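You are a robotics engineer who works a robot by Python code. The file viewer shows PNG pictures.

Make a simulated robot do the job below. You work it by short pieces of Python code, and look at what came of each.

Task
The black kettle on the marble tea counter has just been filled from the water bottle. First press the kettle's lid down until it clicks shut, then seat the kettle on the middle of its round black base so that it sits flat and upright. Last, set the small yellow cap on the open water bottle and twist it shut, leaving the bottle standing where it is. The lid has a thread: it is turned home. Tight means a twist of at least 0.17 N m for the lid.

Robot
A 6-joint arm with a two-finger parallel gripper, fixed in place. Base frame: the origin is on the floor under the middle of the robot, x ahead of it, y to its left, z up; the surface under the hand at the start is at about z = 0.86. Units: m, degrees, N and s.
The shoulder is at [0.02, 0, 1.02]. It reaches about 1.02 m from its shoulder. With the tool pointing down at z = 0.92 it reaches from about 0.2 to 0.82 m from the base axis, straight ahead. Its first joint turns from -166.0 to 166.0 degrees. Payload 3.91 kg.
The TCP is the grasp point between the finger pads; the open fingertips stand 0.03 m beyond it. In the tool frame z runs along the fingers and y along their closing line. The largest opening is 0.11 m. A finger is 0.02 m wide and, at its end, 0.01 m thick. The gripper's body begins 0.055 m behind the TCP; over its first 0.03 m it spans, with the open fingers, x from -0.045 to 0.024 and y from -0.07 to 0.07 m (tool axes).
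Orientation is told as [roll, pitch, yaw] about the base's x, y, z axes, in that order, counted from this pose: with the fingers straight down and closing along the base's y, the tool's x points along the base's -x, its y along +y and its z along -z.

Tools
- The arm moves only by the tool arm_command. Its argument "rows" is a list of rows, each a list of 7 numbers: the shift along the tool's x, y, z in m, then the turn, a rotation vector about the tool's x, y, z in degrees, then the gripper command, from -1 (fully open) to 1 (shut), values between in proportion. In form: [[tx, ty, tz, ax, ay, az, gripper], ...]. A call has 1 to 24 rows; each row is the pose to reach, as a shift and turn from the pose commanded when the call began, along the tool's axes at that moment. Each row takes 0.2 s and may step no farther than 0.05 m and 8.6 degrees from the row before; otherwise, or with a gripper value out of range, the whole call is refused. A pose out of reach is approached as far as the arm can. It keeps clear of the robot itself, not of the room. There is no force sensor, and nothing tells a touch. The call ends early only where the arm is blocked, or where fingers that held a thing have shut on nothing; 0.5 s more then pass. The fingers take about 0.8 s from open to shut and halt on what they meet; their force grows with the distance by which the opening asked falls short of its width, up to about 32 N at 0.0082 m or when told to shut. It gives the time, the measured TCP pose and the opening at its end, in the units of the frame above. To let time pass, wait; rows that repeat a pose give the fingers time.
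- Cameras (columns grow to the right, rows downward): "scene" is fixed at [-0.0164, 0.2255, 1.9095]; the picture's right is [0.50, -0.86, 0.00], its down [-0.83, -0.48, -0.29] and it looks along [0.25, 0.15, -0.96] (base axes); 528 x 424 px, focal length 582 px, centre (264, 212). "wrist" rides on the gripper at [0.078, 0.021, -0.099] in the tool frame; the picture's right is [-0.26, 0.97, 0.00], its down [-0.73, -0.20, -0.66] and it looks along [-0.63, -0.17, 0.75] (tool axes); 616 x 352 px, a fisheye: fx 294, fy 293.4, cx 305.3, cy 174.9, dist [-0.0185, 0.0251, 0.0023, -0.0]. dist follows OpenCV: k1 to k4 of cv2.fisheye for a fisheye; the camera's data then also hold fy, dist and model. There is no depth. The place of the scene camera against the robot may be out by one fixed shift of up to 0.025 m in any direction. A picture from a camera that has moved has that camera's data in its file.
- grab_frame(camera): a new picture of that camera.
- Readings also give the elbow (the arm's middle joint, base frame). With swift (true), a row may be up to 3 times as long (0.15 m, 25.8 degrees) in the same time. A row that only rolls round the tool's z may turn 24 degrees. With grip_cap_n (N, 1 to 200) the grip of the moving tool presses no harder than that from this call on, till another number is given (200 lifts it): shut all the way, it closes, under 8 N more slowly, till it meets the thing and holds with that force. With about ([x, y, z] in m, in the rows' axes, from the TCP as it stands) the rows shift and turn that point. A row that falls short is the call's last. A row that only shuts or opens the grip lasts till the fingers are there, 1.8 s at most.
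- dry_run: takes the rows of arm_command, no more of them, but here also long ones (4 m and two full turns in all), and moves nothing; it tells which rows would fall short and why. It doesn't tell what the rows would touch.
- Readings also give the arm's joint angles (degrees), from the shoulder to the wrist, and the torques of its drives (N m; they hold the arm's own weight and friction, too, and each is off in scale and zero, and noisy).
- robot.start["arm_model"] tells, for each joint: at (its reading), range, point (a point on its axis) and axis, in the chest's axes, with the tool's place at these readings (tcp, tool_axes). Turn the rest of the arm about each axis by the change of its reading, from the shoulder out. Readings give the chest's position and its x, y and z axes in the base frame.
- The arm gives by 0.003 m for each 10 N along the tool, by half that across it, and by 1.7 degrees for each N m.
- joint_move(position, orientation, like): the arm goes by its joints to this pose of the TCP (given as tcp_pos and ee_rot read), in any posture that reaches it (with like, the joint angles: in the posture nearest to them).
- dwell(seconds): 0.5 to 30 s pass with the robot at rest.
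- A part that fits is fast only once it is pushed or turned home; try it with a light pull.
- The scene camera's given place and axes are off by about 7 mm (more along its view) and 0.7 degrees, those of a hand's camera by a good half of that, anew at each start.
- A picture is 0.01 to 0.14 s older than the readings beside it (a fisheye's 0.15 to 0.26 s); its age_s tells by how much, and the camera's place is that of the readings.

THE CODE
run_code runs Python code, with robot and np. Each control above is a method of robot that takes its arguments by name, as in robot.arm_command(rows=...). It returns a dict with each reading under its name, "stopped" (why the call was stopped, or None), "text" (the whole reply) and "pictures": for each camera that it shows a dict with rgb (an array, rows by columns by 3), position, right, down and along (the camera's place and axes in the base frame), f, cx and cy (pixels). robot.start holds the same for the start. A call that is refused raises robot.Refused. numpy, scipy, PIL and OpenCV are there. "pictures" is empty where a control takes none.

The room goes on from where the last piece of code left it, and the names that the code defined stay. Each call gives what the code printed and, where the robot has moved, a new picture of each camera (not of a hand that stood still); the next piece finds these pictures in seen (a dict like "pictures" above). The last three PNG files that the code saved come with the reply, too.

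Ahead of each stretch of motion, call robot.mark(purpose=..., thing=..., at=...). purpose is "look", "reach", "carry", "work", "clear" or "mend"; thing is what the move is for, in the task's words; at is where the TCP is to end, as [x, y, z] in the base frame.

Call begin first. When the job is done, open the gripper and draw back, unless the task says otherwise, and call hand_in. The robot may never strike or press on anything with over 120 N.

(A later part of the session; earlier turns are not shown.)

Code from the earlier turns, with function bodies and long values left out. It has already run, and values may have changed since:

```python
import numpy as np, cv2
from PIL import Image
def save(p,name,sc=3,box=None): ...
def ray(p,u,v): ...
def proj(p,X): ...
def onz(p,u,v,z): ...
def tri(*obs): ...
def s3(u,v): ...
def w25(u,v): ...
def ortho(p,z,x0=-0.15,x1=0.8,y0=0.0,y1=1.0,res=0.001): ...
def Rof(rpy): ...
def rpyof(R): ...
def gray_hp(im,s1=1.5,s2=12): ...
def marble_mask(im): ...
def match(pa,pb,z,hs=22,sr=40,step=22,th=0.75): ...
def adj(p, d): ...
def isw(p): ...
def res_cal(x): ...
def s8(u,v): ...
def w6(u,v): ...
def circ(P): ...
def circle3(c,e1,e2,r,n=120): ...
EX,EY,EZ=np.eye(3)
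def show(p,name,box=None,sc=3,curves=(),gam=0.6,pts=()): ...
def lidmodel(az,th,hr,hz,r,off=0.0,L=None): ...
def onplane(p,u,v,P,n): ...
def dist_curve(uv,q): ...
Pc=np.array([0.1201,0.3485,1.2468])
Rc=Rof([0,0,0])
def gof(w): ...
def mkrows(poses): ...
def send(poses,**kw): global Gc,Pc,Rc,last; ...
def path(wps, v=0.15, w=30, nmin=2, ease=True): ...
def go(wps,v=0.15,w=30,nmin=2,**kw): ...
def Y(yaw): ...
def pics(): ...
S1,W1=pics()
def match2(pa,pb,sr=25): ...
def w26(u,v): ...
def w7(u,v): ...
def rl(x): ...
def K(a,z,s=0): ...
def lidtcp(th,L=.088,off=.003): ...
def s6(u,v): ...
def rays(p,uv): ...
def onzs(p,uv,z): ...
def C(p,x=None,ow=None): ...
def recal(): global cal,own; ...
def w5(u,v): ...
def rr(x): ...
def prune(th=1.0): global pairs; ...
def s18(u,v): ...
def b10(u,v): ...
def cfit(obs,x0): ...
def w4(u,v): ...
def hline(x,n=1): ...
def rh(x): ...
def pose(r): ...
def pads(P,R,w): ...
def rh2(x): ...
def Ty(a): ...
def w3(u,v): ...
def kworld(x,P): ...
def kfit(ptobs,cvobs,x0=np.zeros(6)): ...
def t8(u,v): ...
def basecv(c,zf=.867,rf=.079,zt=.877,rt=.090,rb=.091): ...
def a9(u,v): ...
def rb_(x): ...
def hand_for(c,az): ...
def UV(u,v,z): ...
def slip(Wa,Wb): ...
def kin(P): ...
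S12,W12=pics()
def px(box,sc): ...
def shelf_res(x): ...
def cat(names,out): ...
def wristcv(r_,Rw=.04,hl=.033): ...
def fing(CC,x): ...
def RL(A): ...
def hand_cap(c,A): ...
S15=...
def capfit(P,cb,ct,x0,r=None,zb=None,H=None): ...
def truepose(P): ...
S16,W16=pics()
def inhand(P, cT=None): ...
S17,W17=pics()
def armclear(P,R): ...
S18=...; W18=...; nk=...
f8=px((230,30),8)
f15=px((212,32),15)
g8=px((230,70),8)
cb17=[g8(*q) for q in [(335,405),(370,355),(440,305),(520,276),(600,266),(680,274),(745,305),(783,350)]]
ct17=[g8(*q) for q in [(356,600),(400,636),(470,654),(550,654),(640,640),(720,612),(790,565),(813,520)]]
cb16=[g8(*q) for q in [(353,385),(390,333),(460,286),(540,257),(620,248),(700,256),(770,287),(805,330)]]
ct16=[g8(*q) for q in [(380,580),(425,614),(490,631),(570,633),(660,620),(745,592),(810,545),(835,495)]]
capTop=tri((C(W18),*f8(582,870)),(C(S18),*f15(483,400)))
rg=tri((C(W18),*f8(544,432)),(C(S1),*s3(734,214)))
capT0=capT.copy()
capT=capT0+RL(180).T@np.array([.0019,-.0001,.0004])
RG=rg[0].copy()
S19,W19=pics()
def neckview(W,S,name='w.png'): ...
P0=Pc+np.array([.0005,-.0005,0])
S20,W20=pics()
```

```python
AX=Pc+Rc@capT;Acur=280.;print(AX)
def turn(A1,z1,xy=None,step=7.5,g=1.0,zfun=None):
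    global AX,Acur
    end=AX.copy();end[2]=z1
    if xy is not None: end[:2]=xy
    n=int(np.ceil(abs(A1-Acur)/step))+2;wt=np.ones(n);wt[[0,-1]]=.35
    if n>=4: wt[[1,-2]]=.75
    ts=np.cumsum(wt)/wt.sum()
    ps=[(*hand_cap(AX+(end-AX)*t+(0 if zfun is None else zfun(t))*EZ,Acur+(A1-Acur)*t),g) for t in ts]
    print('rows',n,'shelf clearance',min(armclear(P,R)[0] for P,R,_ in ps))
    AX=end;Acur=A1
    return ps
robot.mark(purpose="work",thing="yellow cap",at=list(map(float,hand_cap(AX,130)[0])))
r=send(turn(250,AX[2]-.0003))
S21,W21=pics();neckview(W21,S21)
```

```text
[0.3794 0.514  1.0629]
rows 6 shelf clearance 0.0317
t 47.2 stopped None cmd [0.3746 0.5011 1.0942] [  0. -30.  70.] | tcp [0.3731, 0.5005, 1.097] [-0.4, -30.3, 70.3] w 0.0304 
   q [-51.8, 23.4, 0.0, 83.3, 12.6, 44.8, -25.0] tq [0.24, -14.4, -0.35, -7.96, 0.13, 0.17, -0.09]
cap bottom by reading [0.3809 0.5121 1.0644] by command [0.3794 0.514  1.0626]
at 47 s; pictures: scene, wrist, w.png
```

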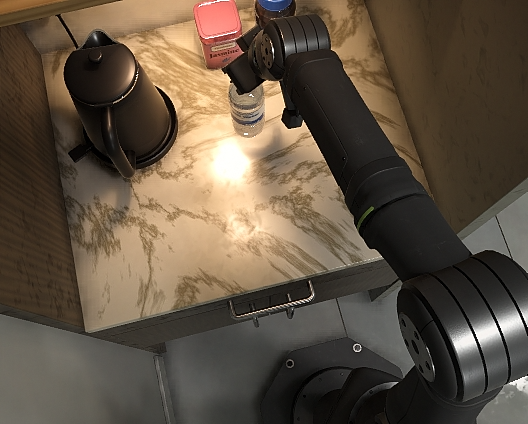

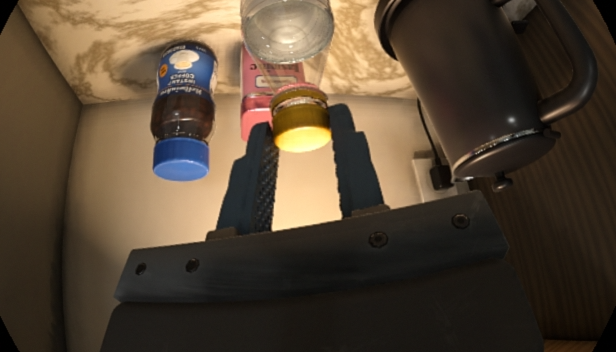

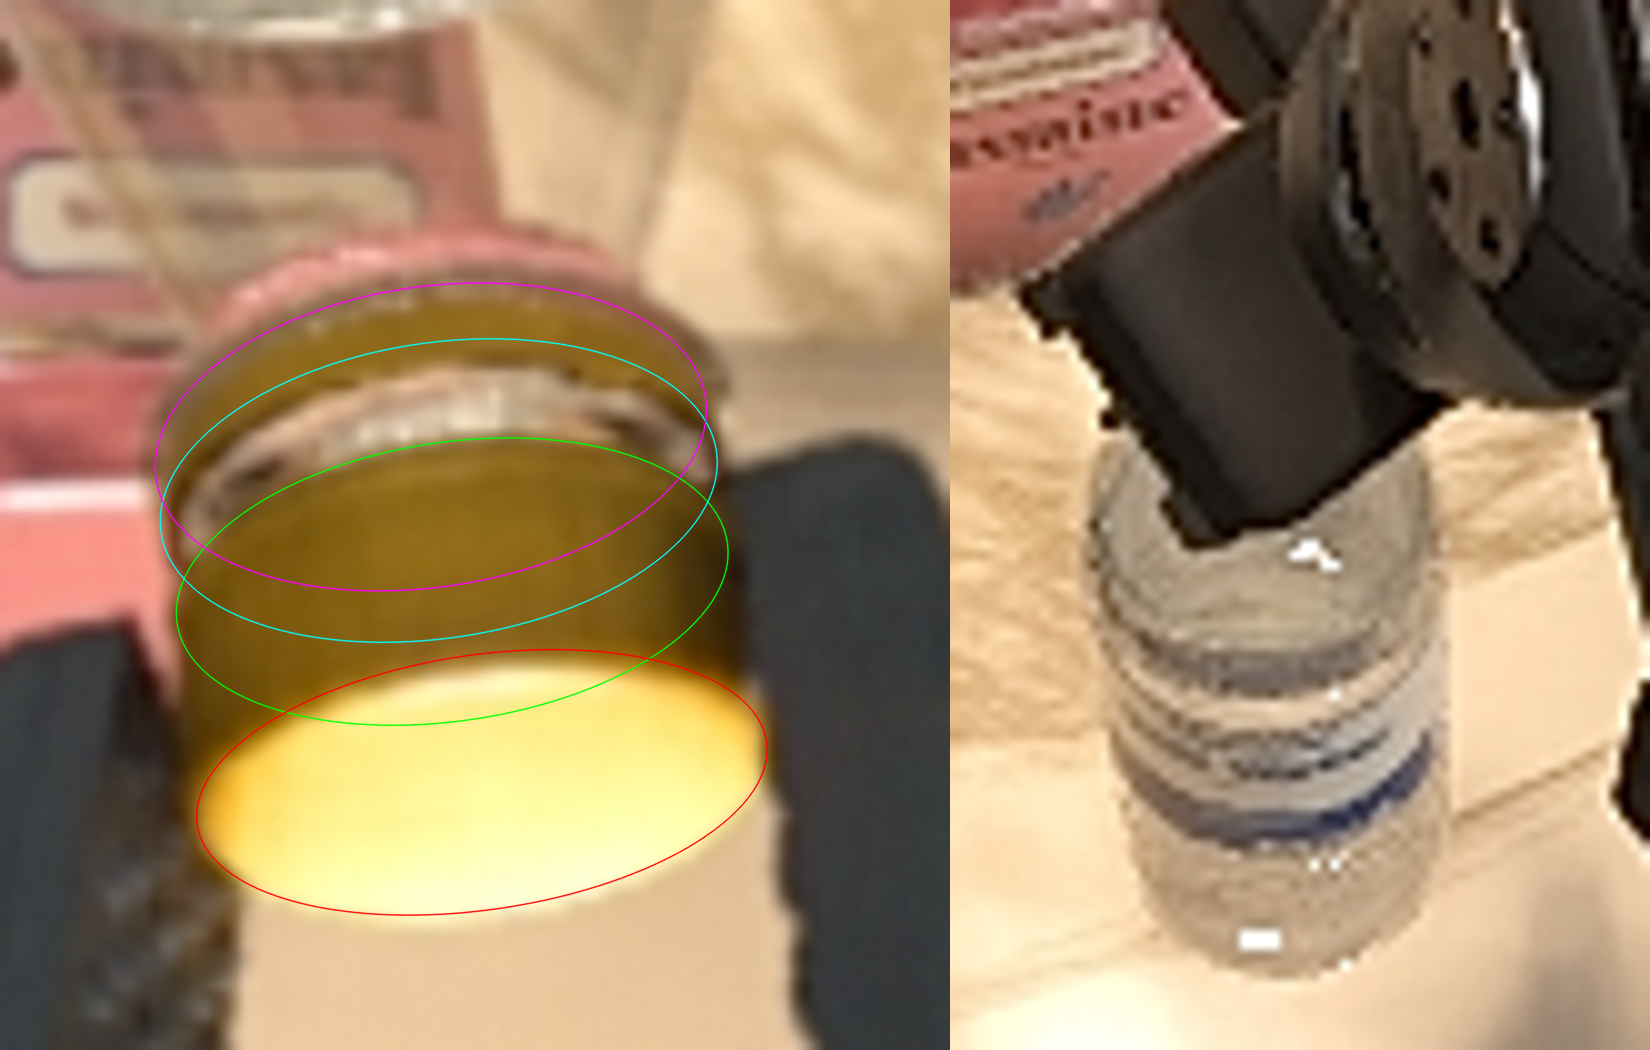

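```python
def unwrap(S,c,r_=.0305,a0=130,a1=310,z0=.865,z1=.99,rot=0):
    A,Z=np.meshgrid(np.radians(np.arange(a0,a1,.5)+rot),np.arange(z1,z0,-.0005))
    uv=proj(C(S),np.c_[c[0]+r_*np.cos(A).ravel(),c[1]+r_*np.sin(A).ravel(),Z.ravel()]).astype(np.float32)
    return cv2.remap(S['rgb'].astype(np.float32),uv[:,0].reshape(A.shape),uv[:,1].reshape(A.shape),cv2.INTER_CUBIC)
from scipy.optimize import minimize
def botrot(S,ref=S15,a0=170,a1=262,z0=.885,z1=.965):
    T=unwrap(ref,RG,a0=a0,a1=a1,z0=z0,z1=z1)[...,0];T=cv2.GaussianBlur(T,(0,0),3);T=T-cv2.GaussianBlur(T,(0,0),25);T/=np.linalg.norm(T)
    def cost(x):
        U=cv2.GaussianBlur(unwrap(S,RG[:2]+x[:2]/1000,a0=a0,a1=a1,z0=z0,z1=z1,rot=x[2])[...,0],(0,0),3);U=U-cv2.GaussianBlur(U,(0,0),25);return -(U*T).sum()/np.linalg.norm(U)
    b=min((minimize(cost,[0,0,a],method='Nelder-Mead',options=dict(initial_simplex=np.array([[0,0,a],[1,0,a],[0,1,a],[0,0,a-4]]),xatol=.05,fatol=1e-4)) for a in (0,-12,-24,-36)),key=lambda q:q.fun)
    return b.x.round(1),round(float(-b.fun),3)
for S in (S19,S20,S21): print(botrot(S))
ims=[unwrap(S15,RG),unwrap(S20,RG+[-.0005,-.001,0]),unwrap(S21,RG+[-.0005,-.001,0]),unwrap(W12,RG)]
Image.fromarray(np.clip(np.hstack(ims),0,255).astype(np.uint8)).save('u.png')
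```

```text
(array([ 0. , -0.1, -0.2]), 0.981)
(array([-0.7, -0.6, -0.7]), 0.916)
(array([-0.7, -0. , -2.3]), 0.94)
at 47 s; pictures: u.png
```

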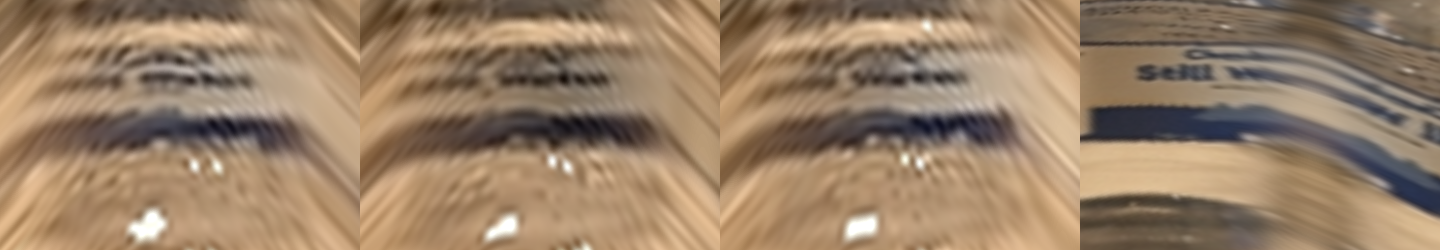

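```python
capT1=capT.copy()
def hand_cap(c,A,lat=None):
    lat=LAT if lat is None else lat
    ln=np.array([np.cos(np.radians(A)),np.sin(np.radians(A)),0])
    return np.array(c)-RL(A)@capT-lat*ln,RL(A)
LAT=.0006
dz=.002
ps=turn(130,AX[2]-dz-.001,xy=AX[:2]+[.0003,0],zfun=lambda t:-dz*(min(1,t/.08)-t))
d=robot.dry_run(rows=mkrows(ps))['text'];print(d)
assert 'every row is in reach' in d
r=send(ps)
S22,W22=pics();neckview(W22,S22)
print(botrot(S22),botrot(S22,z0=.935,z1=.968))
```

```text
rows 18 shelf clearance 0.0142
every row is in reach
t 51.3 stopped None cmd [0.3713 0.5241 1.0912] [ -0. -30. -50.] | tcp [0.3697, 0.5247, 1.0954] [-0.1, -30.3, -49.8] w 0.0304 
   q [-64.8, 44.3, 0.0, 51.4, -27.4, 97.2, 114.3] tq [1.1, -20.54, -0.47, -7.19, -0.06, -0.5, 0.06]
cap bottom by reading [0.3782 0.513  1.0633] by command [0.3801 0.5135 1.0596]
(array([ -1.1,  -0.8, -31.3]), 0.095) (array([ -0.7,  -0.8, -32.6]), 0.074)
at 51 s; pictures: scene, wrist, w.png
```

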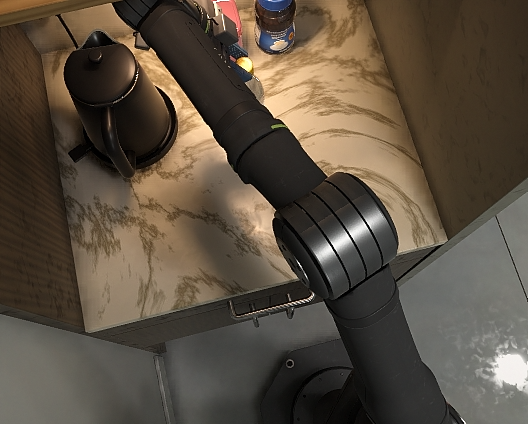

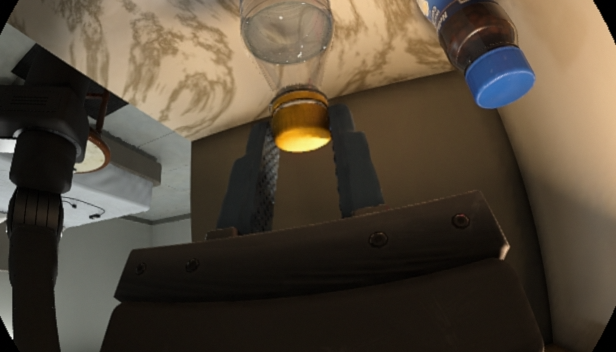

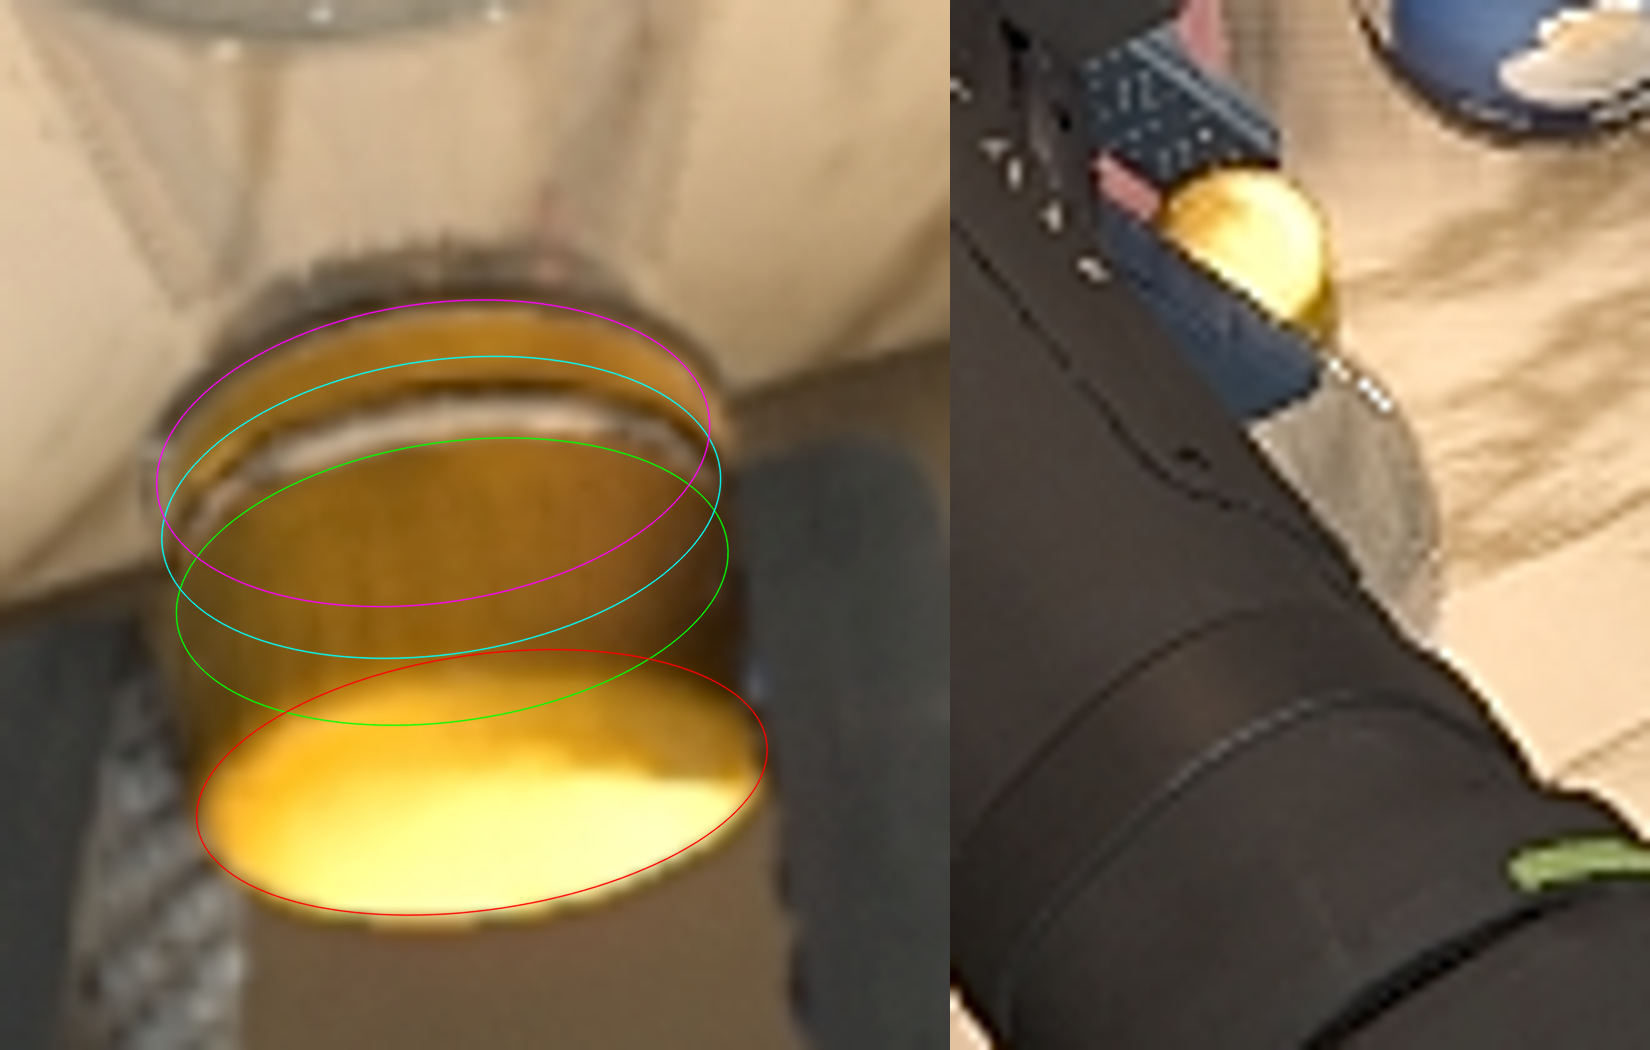

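```python
def prof(W,dx=0,dy=0):
    a=inhand(W);az0=np.arctan2(a['position'][1],a['position'][0])
    zs=np.arange(-.013,.006,.0001);A,Z=np.meshgrid(az0+np.radians(np.arange(-30,31,2)),zs)
    uv=proj(a,np.c_[dx+.0152*np.cos(A).ravel(),dy+.0152*np.sin(A).ravel(),Z.ravel()]).astype(np.float32)
    return zs,cv2.remap(W['rgb'].astype(np.float32),uv[:,0].reshape(A.shape),uv[:,1].reshape(A.shape),cv2.INTER_CUBIC).mean(1)
def plotprof(Ws,name='p.png'):
    im=np.full((170*len(Ws),1140,3),255,np.uint8)
    for i,W in enumerate(Ws):
        zs,p_=prof(W)
        for k in range(0,190,10): cv2.line(im,(k*6,170*i),(k*6,170*i+165),(200,200,200),1);cv2.putText(im,'%d'%round(zs[k]*1000),(k*6+2,170*i+12),0,.4,(0,0,0))
        for c_,col in enumerate([(255,0,0),(0,160,0),(0,0,255)]): cv2.polylines(im,[np.c_[np.arange(len(zs))*6,170*i+165-p_[:,c_]*.75].astype(np.int32)],False,col,1,cv2.LINE_AA)
    Image.fromarray(im).save(name)
g46=gof(.046)
robot.mark(purpose="reach",thing="yellow cap",at=list(map(float,hand_cap([*AX[:2],1.0635],312,0)[0])))
LAT=0.;AX[2]=1.0627
pre=[(*hand_cap(AX,130),1.0),(*hand_cap(AX,130),g46)]
ps=turn(312,1.0635,g=g46,step=8.5)
print(len(ps))
r=send(pre);r=send(ps)
S23,W23=pics();neckview(W23,S23)
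print(botrot(S23),botrot(S23,z0=.935,z1=.968))
plotprof([W20,W21,W22,W23])
```

```text
rows 24 shelf clearance 0.0109
24
t 52.2 stopped None cmd [0.3709 0.5245 1.0943] [ -0. -30. -50.] | tcp [0.3705, 0.5238, 1.0943] [0.1, -29.9, -49.9] w 0.0456 
   q [-64.7, 44.3, 0.0, 51.5, -27.2, 96.9, 114.3] tq [0.19, -26.8, -0.57, -10.13, -0.39, 0.11, -0.01]
t 57.4 stopped None cmd [0.3888 0.5037 1.0951] [  0. -30. 132.] | tcp [0.3887, 0.5032, 1.0965] [-0.1, -29.8, 131.8] w 0.0456 
   q [-44.4, 36.1, 0.0, 64.7, 30.4, 79.3, -93.2] tq [-0.4, -23.66, -0.29, -10.16, 0.68, -0.06, 0.03]
cap bottom by reading [0.381  0.5131 1.0627] by command [0.3797 0.514  1.0635]
(array([-1.2,  1.2, -3.8]), 0.913) (array([-1.3,  1. , -4.6]), 0.87)
at 57 s; pictures: scene, wrist, w.png, p.png
```

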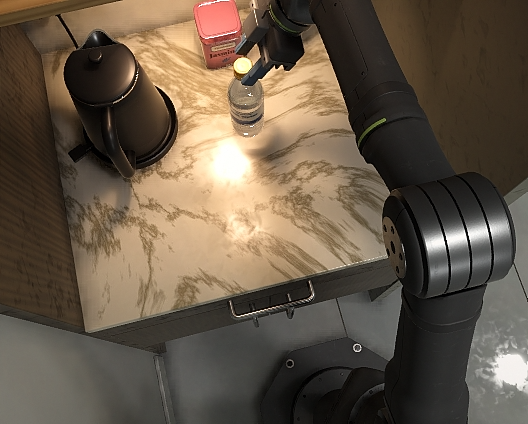

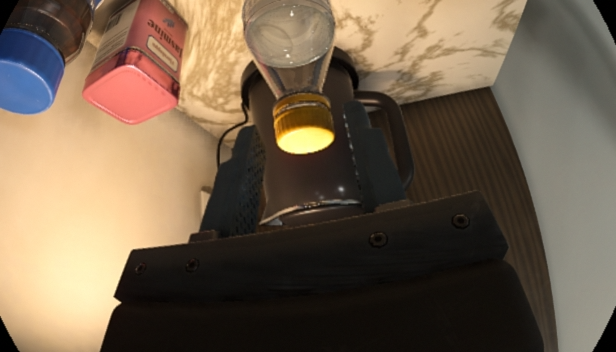

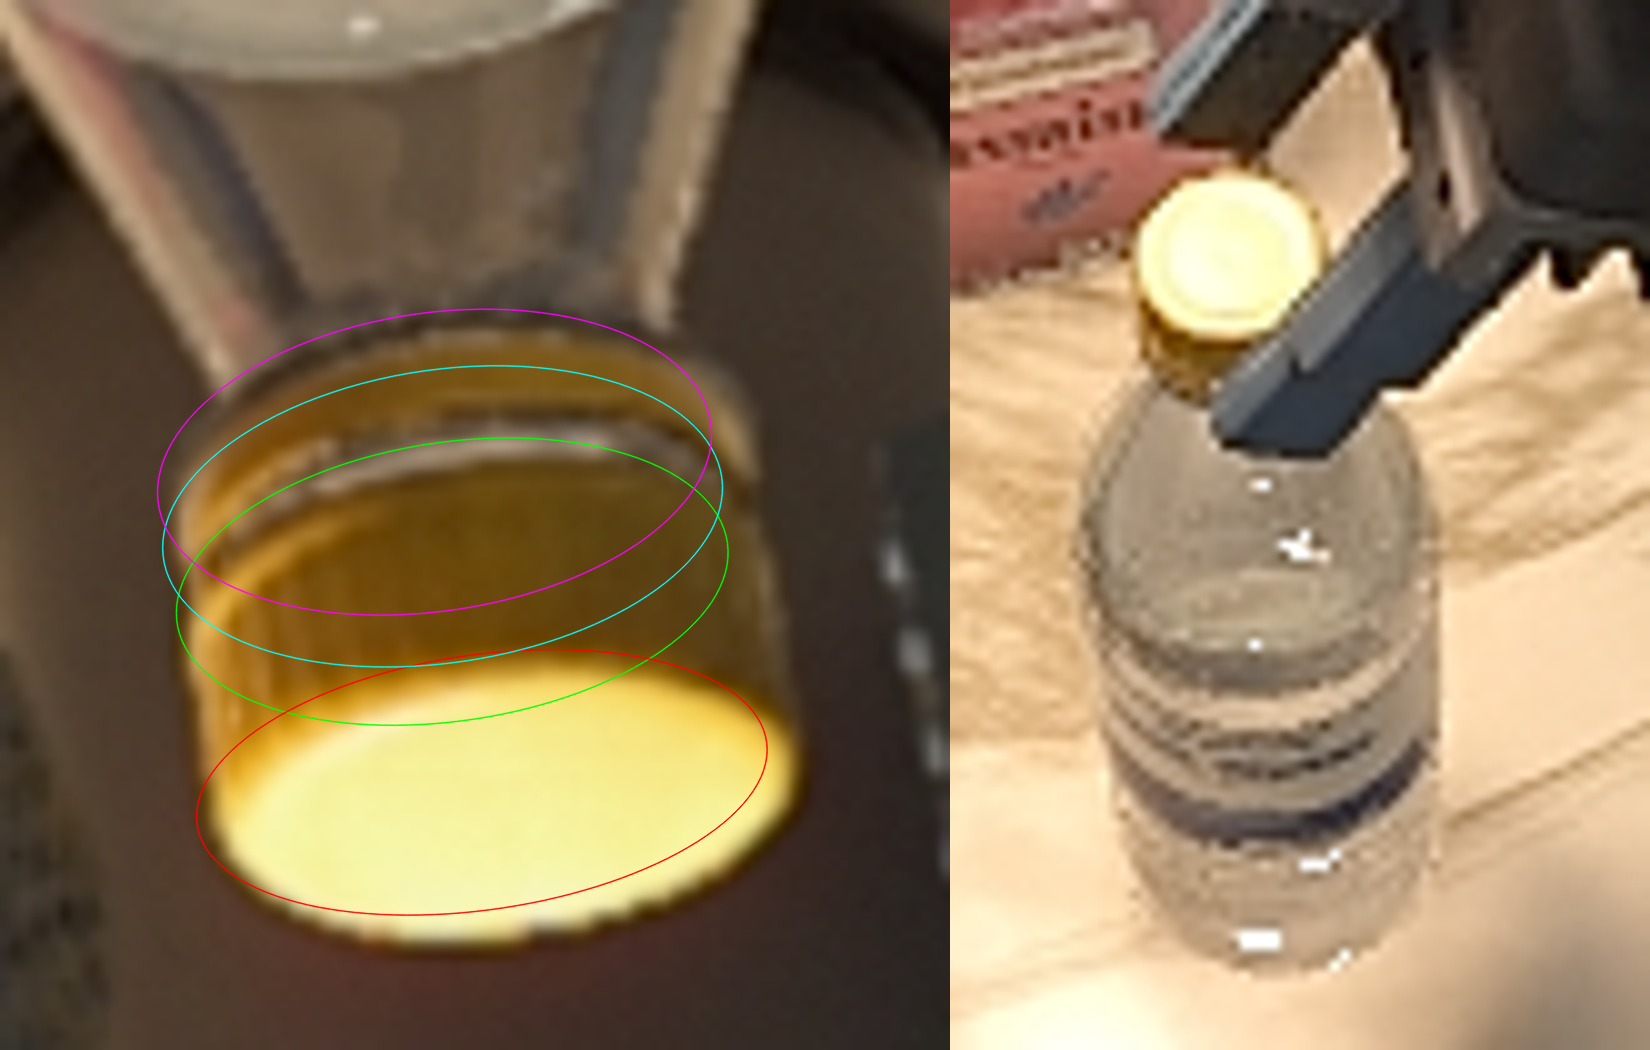

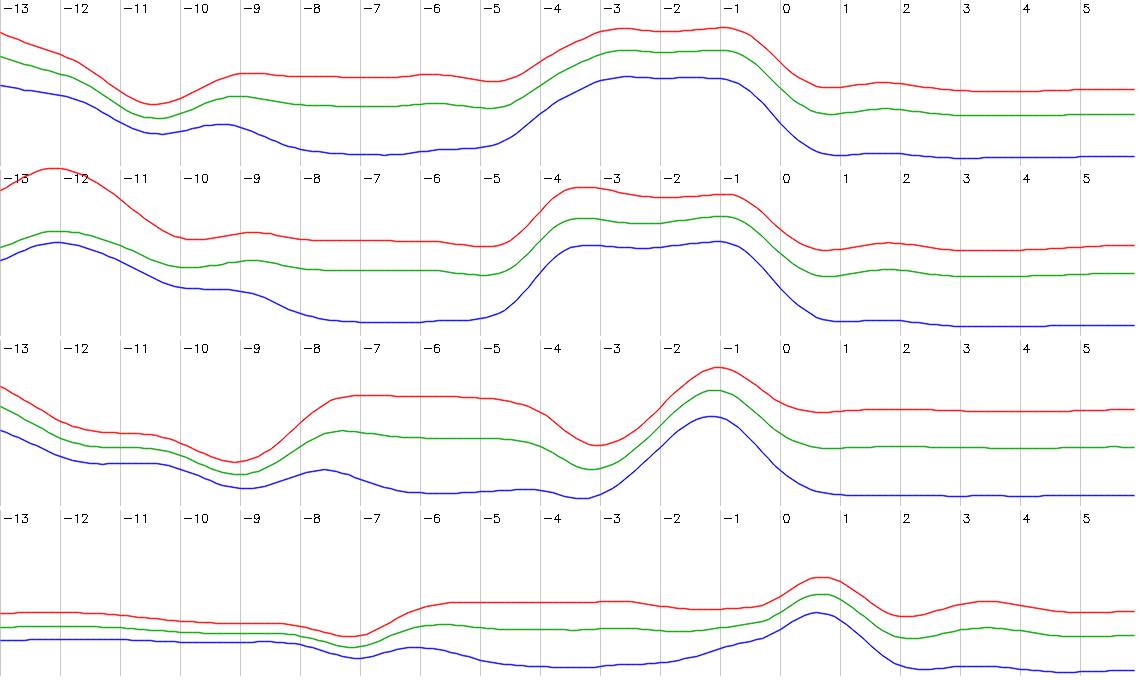

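```python
fw=px((255,60),10);fs=px((215-95,40),10)
def recenter(W,S,uvw,uvs,cT):
    global capT,AX
    X,e_=tri((C(W),*fw(*uvw)),(C(S),*fs(*uvs)));print('cap top',X,e_)
    o,d=ray(C(W),*fw(*uvw));X=o+d*((X-o)@d)
    Pt,Rtr=truepose(W);rel=Rtr.T@(X-.0123*EZ-Pt);print('cap in hand',RL(180)@(rel-capT)*1000)
    AX=Pc+Rc@rel;capT=cT.copy();print('AX',AX)
recenter(W23,S23,(505,805),(1230,258),capT0)
assert np.linalg.norm(AX-[.3797,.514,1.0632])<.003
r=send([(*hand_cap(AX,Acur),gof(.036)),(*hand_cap(AX,Acur),1.0)])
ZCAP=AX[2]
robot.mark(purpose="work",thing="yellow cap",at=list(map(float,hand_cap(AX,130)[0])))
LAT=.0008;dz=.0042
pre=[(*hand_cap(AX-.6*dz*EZ,Acur),1.0)];AX[2]-=dz
r=send(pre+turn(252,AX[2]-.0006))
S24,W24=pics();neckview(W24,S24)
print(botrot(S24),botrot(S24,z0=.935,z1=.968))
plotprof([W22,W23,W24])
```

```text
cap top [0.3793 0.5141 1.0752] [0.0002, 0.0002]
cap in hand [1.8477 0.7905 0.0953]
AX [0.3778 0.5148 1.0636]
t 58.6 stopped None cmd [0.3858 0.506  1.0956] [  0. -30. 132.] | tcp [0.3861, 0.5051, 1.0954] [-0.1, -29.9, 132.3] w 0.0304 
   q [-44.7, 36.2, 0.0, 64.5, 30.4, 79.4, -93.3] tq [0.14, -23.51, -0.32, -10.5, 0.52, -0.03, -0.05]
rows 10 shelf clearance 0.0154
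t 61.2 stopped None cmd [0.3744 0.5043 1.0908] [  0. -30.  72.] | tcp [0.3738, 0.5043, 1.094] [-0.4, -30.0, 72.4] w 0.0304 
   q [-51.6, 24.0, 0.0, 82.8, 13.9, 45.5, -28.0] tq [-0.57, -14.75, -0.34, -7.01, 0.21, 0.08, -0.06]
cap bottom by reading [0.3783 0.5136 1.0621] by command [0.3781 0.5156 1.0588]
(array([-1.6,  1.4, -4.5]), 0.925) (array([-1.7,  1.4, -4.6]), 0.909)
at 61 s; pictures: scene, wrist, w.png, p.png
```

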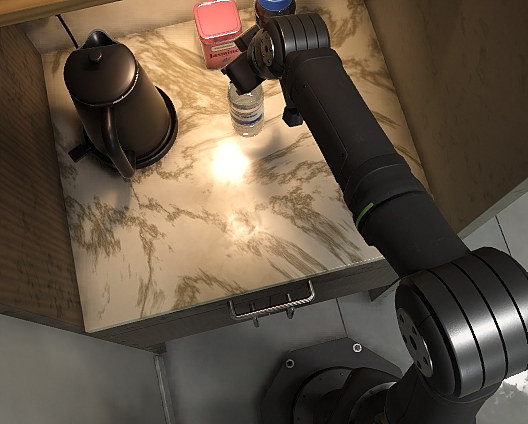

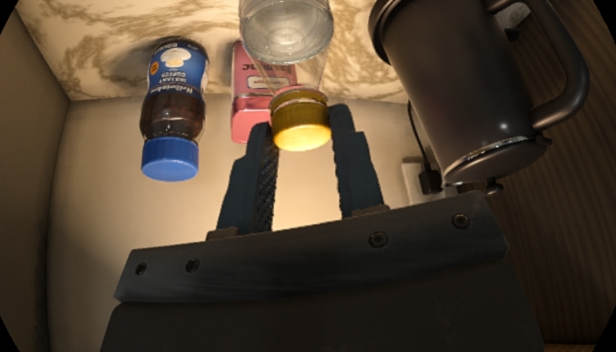

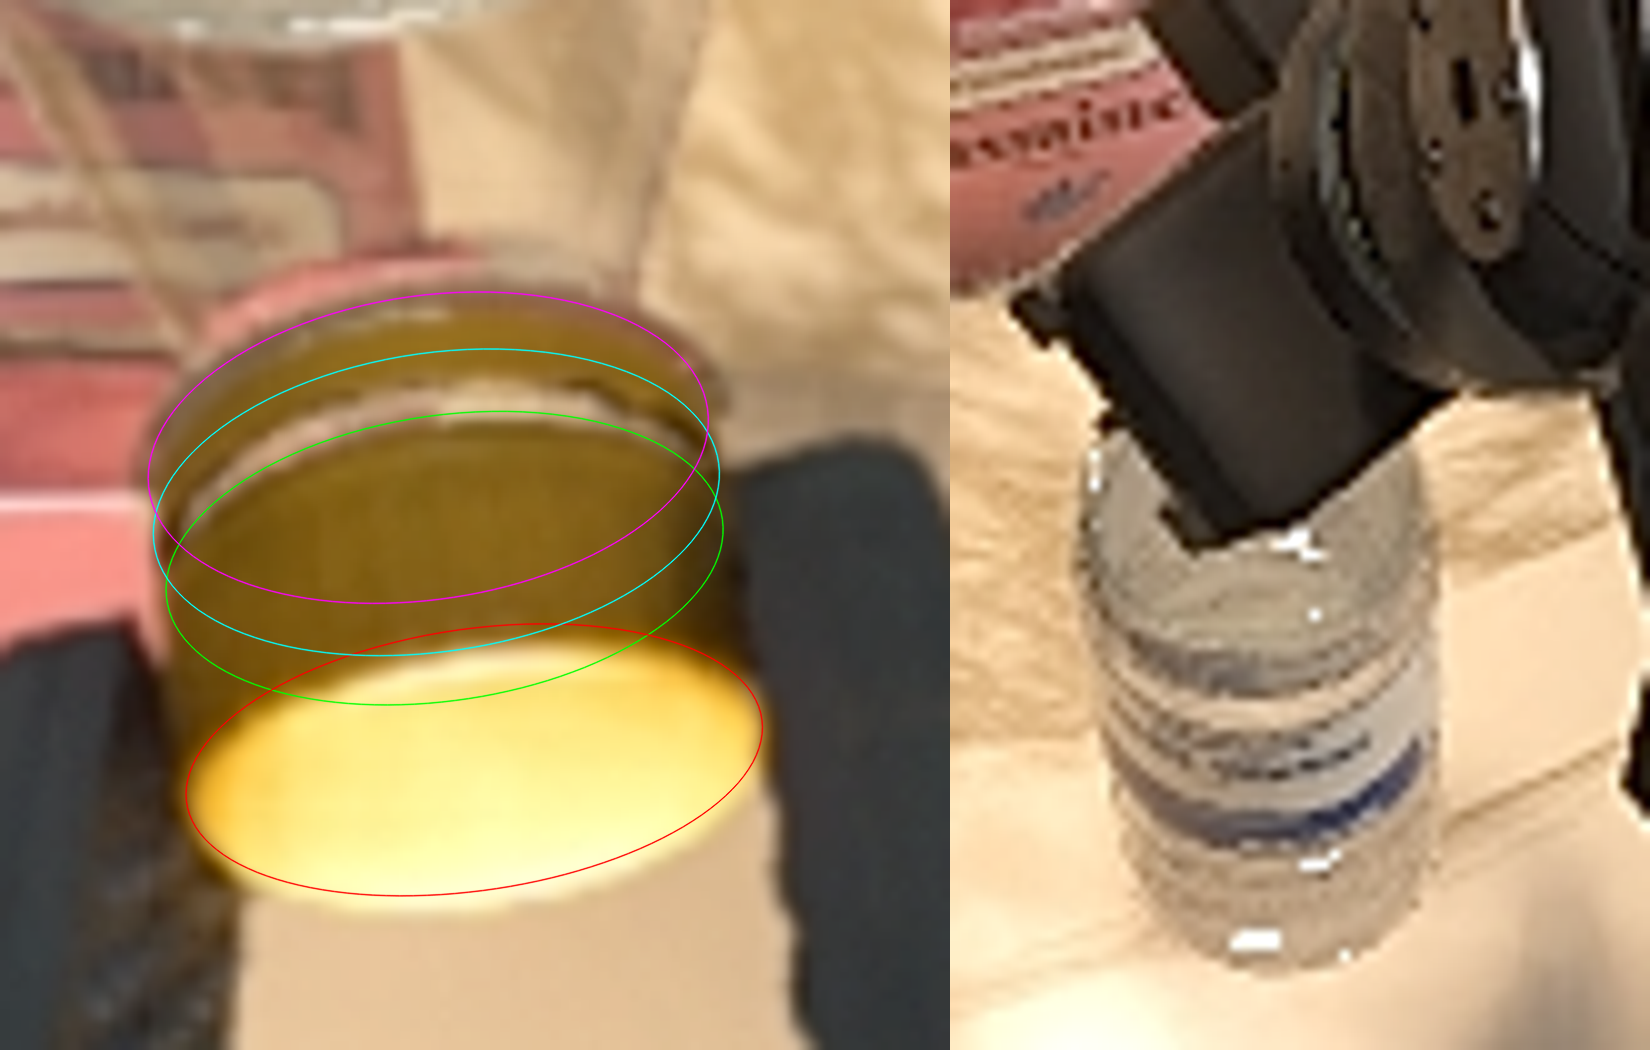

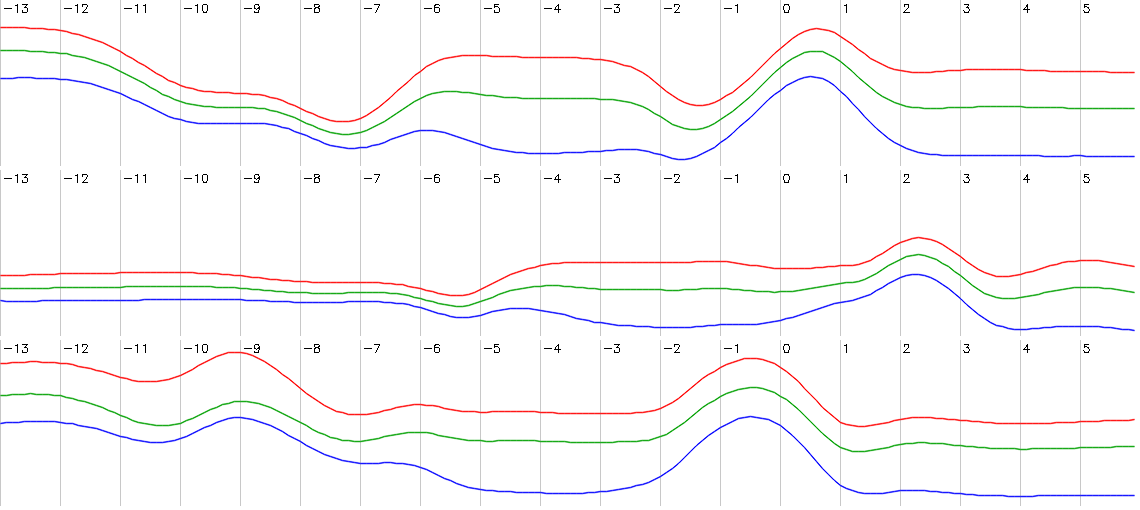

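```python
LAT=.001
r=send(turn(185,AX[2]-.0008-.0018))
for A in (157,130):
    if r['stopped'] or r['joint torques'][6]>0.09: break
    r=send(turn(A,AX[2]-.0003))
S25,W25=pics();neckview(W25,S25)
plotprof([W24,W25])
```

```text
rows 11 shelf clearance 0.043
t 63.8 stopped None cmd [0.367  0.5139 1.0882] [  0. -30.   5.] | tcp [0.367, 0.5139, 1.0945] [-0.6, -30.2, 5.6] w 0.0304 
   q [-64.3, 29.6, 0.0, 74.9, -29.5, 62.6, 69.7] tq [-0.36, -13.63, -0.39, -5.75, 0.9, -0.48, 0.21]
cap bottom by reading [0.3778 0.5133 1.0615] by command [0.3788 0.5149 1.0562]
at 64 s; pictures: scene, wrist, w.png, p.png
```

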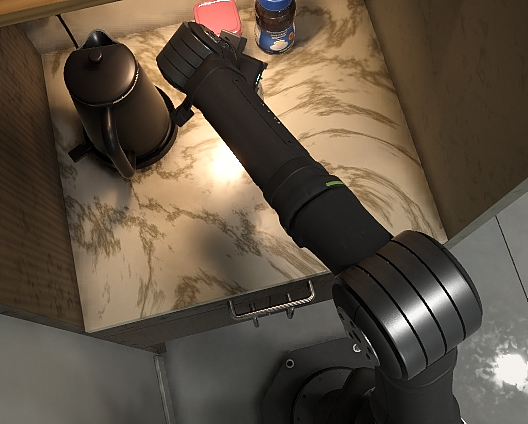

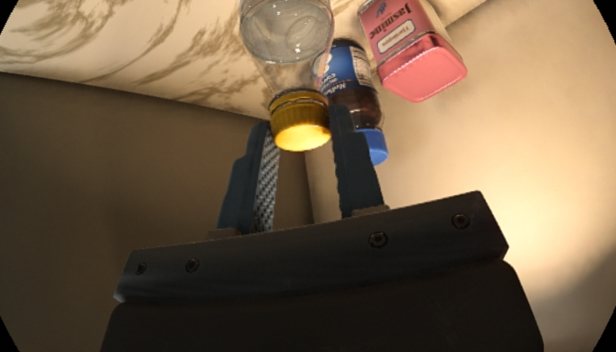

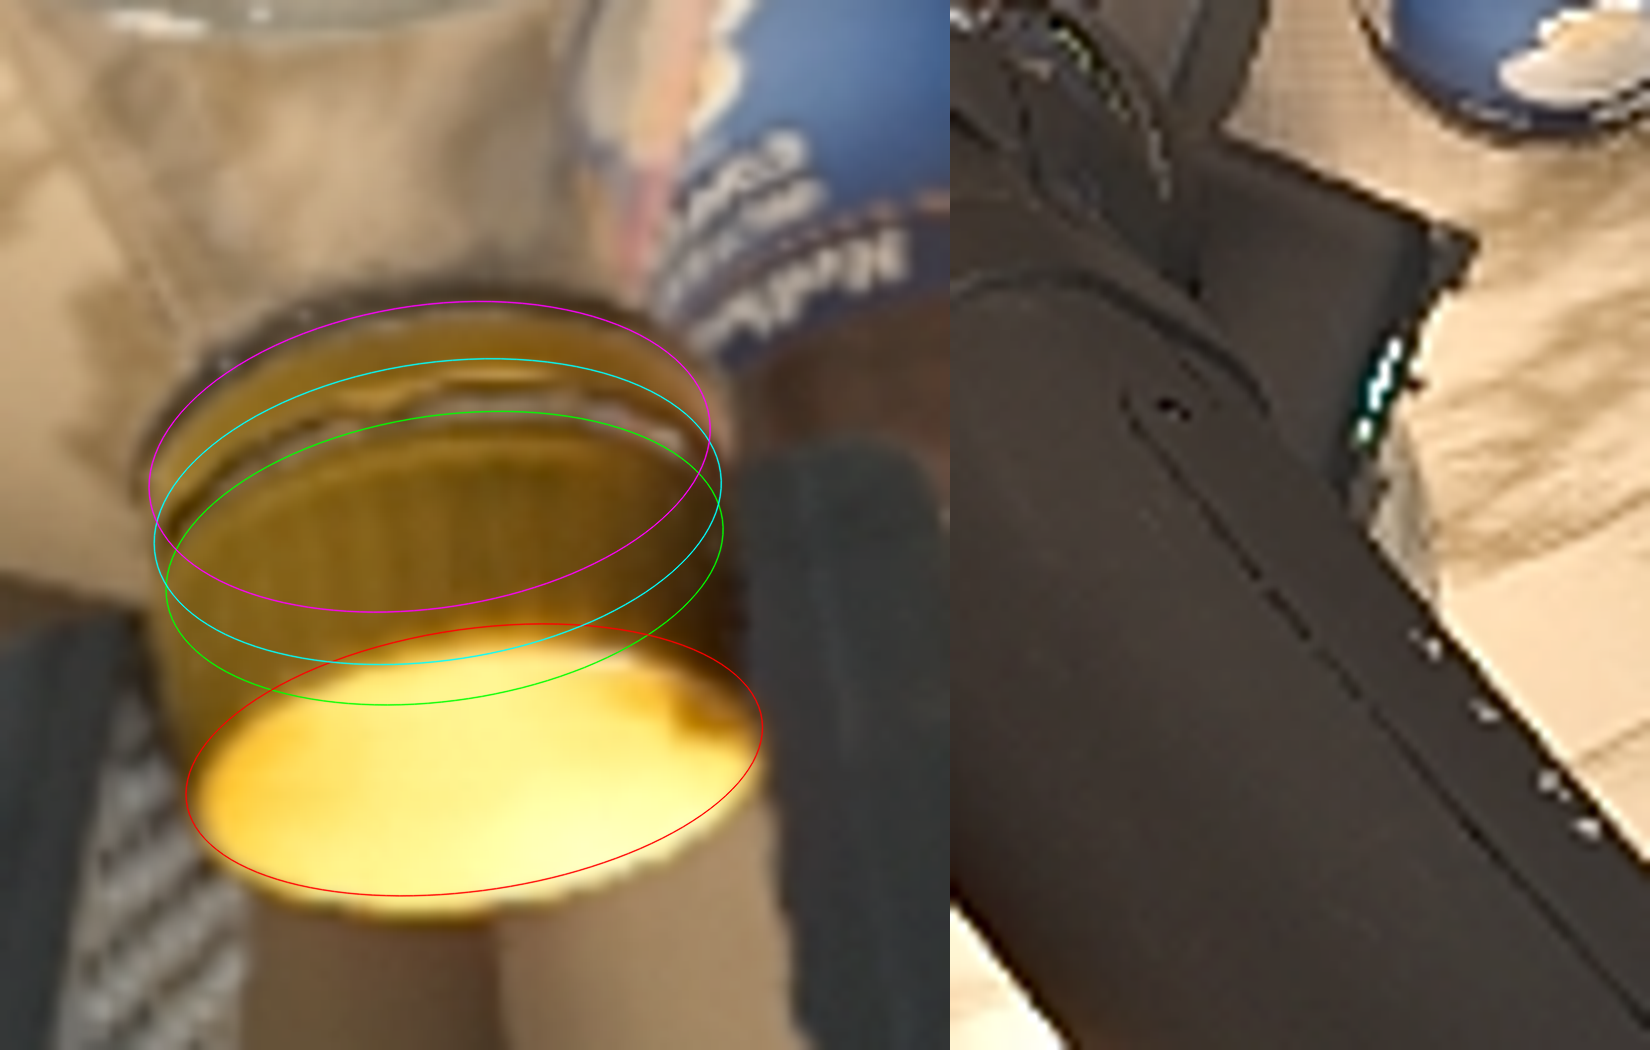

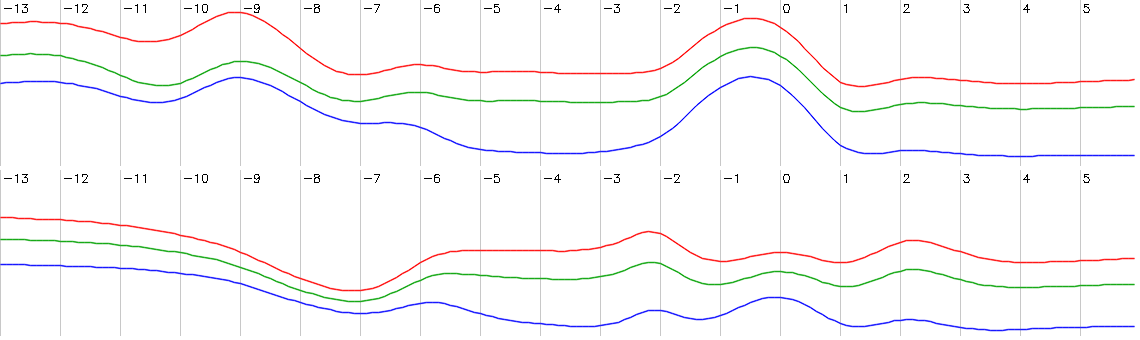

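```python
def avg(cam,n=8):
    fs_=[robot.grab_frame(camera=cam)['pictures'][cam] for _ in range(n)];p=dict(fs_[0]);p['rgb']=np.mean([f['rgb'] for f in fs_],0).round().astype(np.uint8);return p
W25a=avg('wrist')
for i,W in enumerate((W21,W22,W24,W25a)): show(W,'%d.png'%i,(232,0,342,160),4.4,gam=.8)
cat(['%d.png'%i for i in range(4)],'w.png')
def neckunwrap(W,cT):
    a=inhand(W,cT);az0=np.arctan2(a['position'][1],a['position'][0])
    zs=np.arange(.004,-.013,-.0001);A,Z=np.meshgrid(az0+np.radians(np.arange(-80,80,.2)),zs)
    uv=proj(a,np.c_[.0152*np.cos(A).ravel(),.0152*np.sin(A).ravel(),Z.ravel()]).astype(np.float32)
    return cv2.remap(W['rgb'],uv[:,0].reshape(A.shape),uv[:,1].reshape(A.shape),cv2.INTER_CUBIC)
Image.fromarray(np.vstack([neckunwrap(W,c_) for W,c_ in((W20,capT1),(W21,capT1),(W22,capT1),(W24,capT0),(W25a,capT0))])).save('u.png')
```

```text
at 64 s; pictures: w.png, u.png
```

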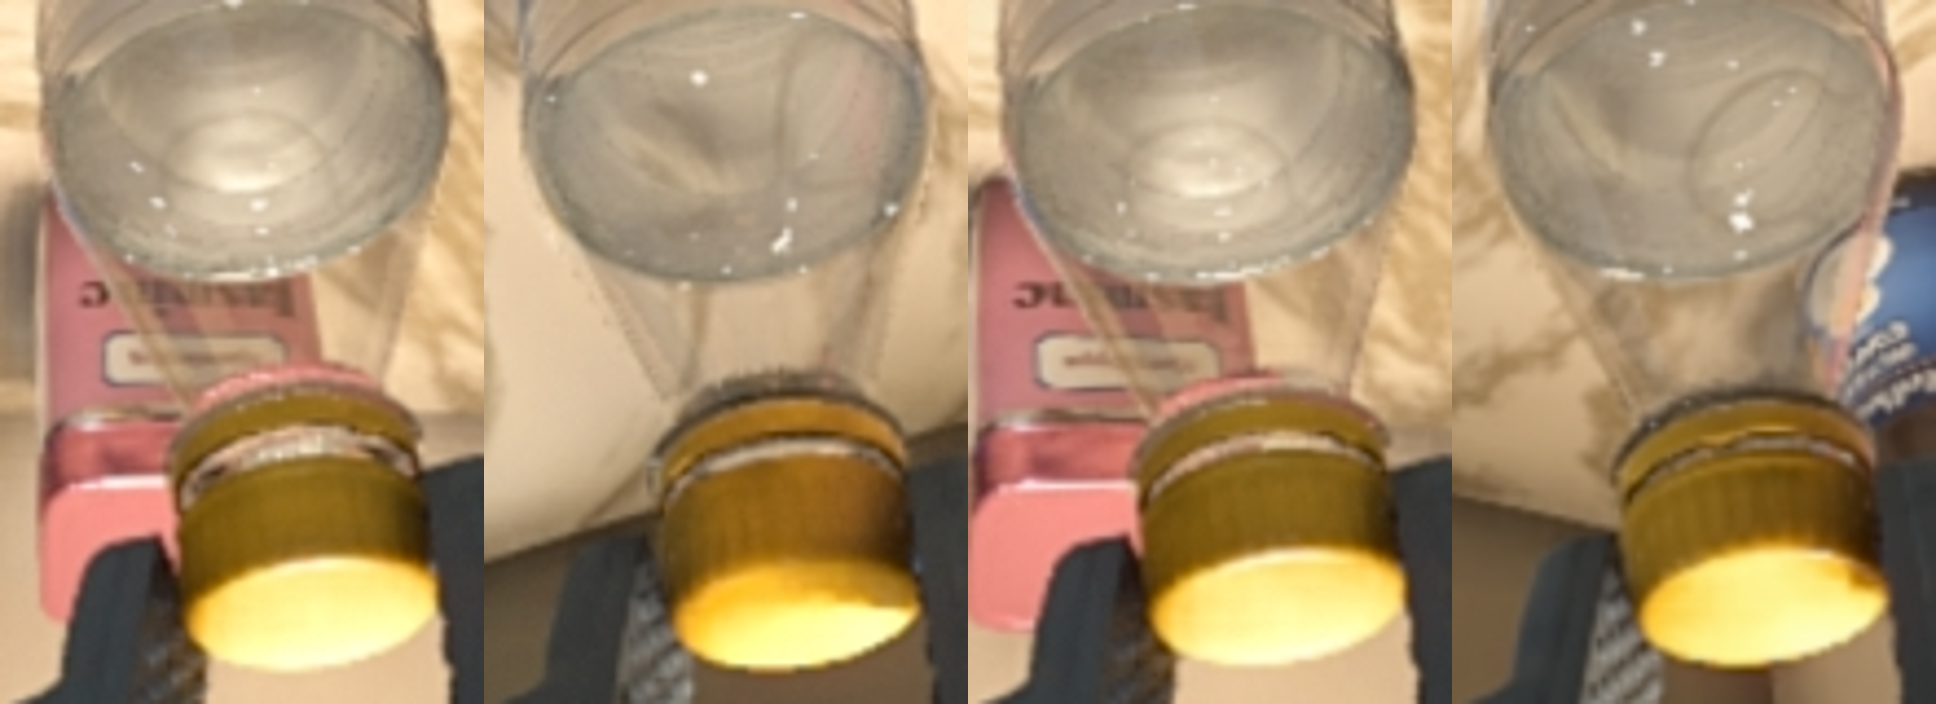

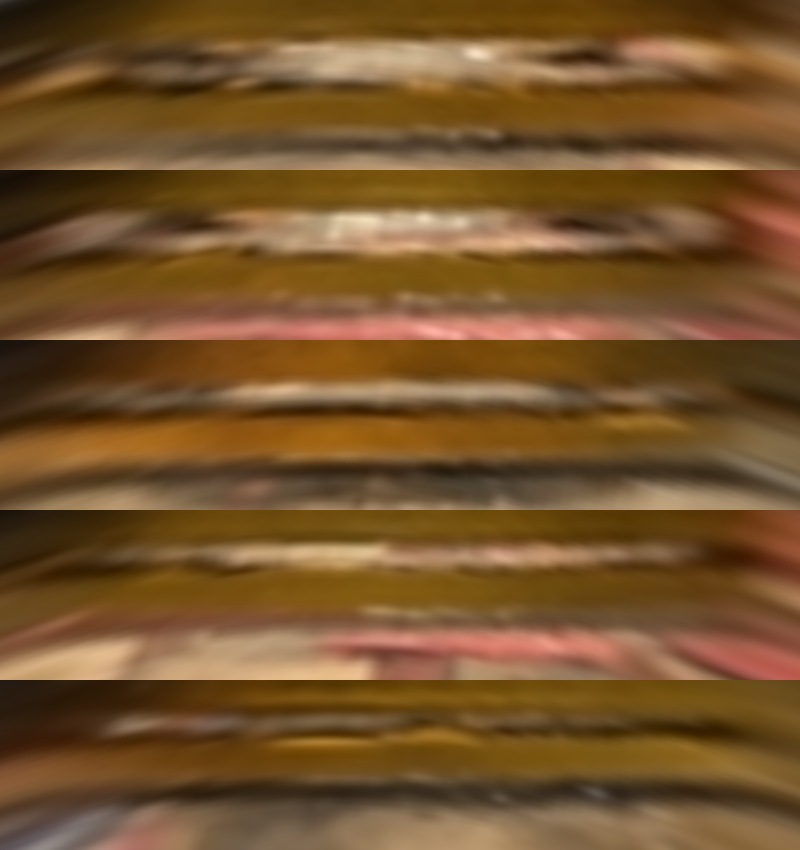

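```python
robot.mark(purpose="reach",thing="yellow cap",at=list(map(float,hand_cap([*AX[:2],1.062],285,0)[0])))
LAT=0.;AX[2]=1.0612
pre=[(*hand_cap(AX,Acur),1.0),(*hand_cap(AX,Acur),g46)]
r=send(pre+turn(285,1.0622,g=g46,step=8.5))
S26,W26=pics();neckview(W26,S26)
S26a=avg('scene')
print(botrot(S26a),botrot(S26a,z0=.935,z1=.968))
plotprof([W24,W25a,W26])
```

```text
rows 14 shelf clearance 0.0258
t 67.7 stopped None cmd [0.3809 0.5034 1.0942] [  0. -30. 105.] | tcp [0.3801, 0.5033, 1.0944] [-0.2, -30.1, 105.0] w 0.0455 
   q [-46.2, 29.2, 0.0, 75.3, 28.9, 61.9, -69.5] tq [0.16, -20.79, -0.37, -10.74, 0.42, -0.19, -0.02]
cap bottom by reading [0.3793 0.5138 1.0625] by command [0.3778 0.5148 1.0622]
(array([ -2.4,   2. , -24.2]), 0.877) (array([ -2.5,   1.7, -24.2]), 0.816)
at 68 s; pictures: scene, wrist, w.png, p.png
```

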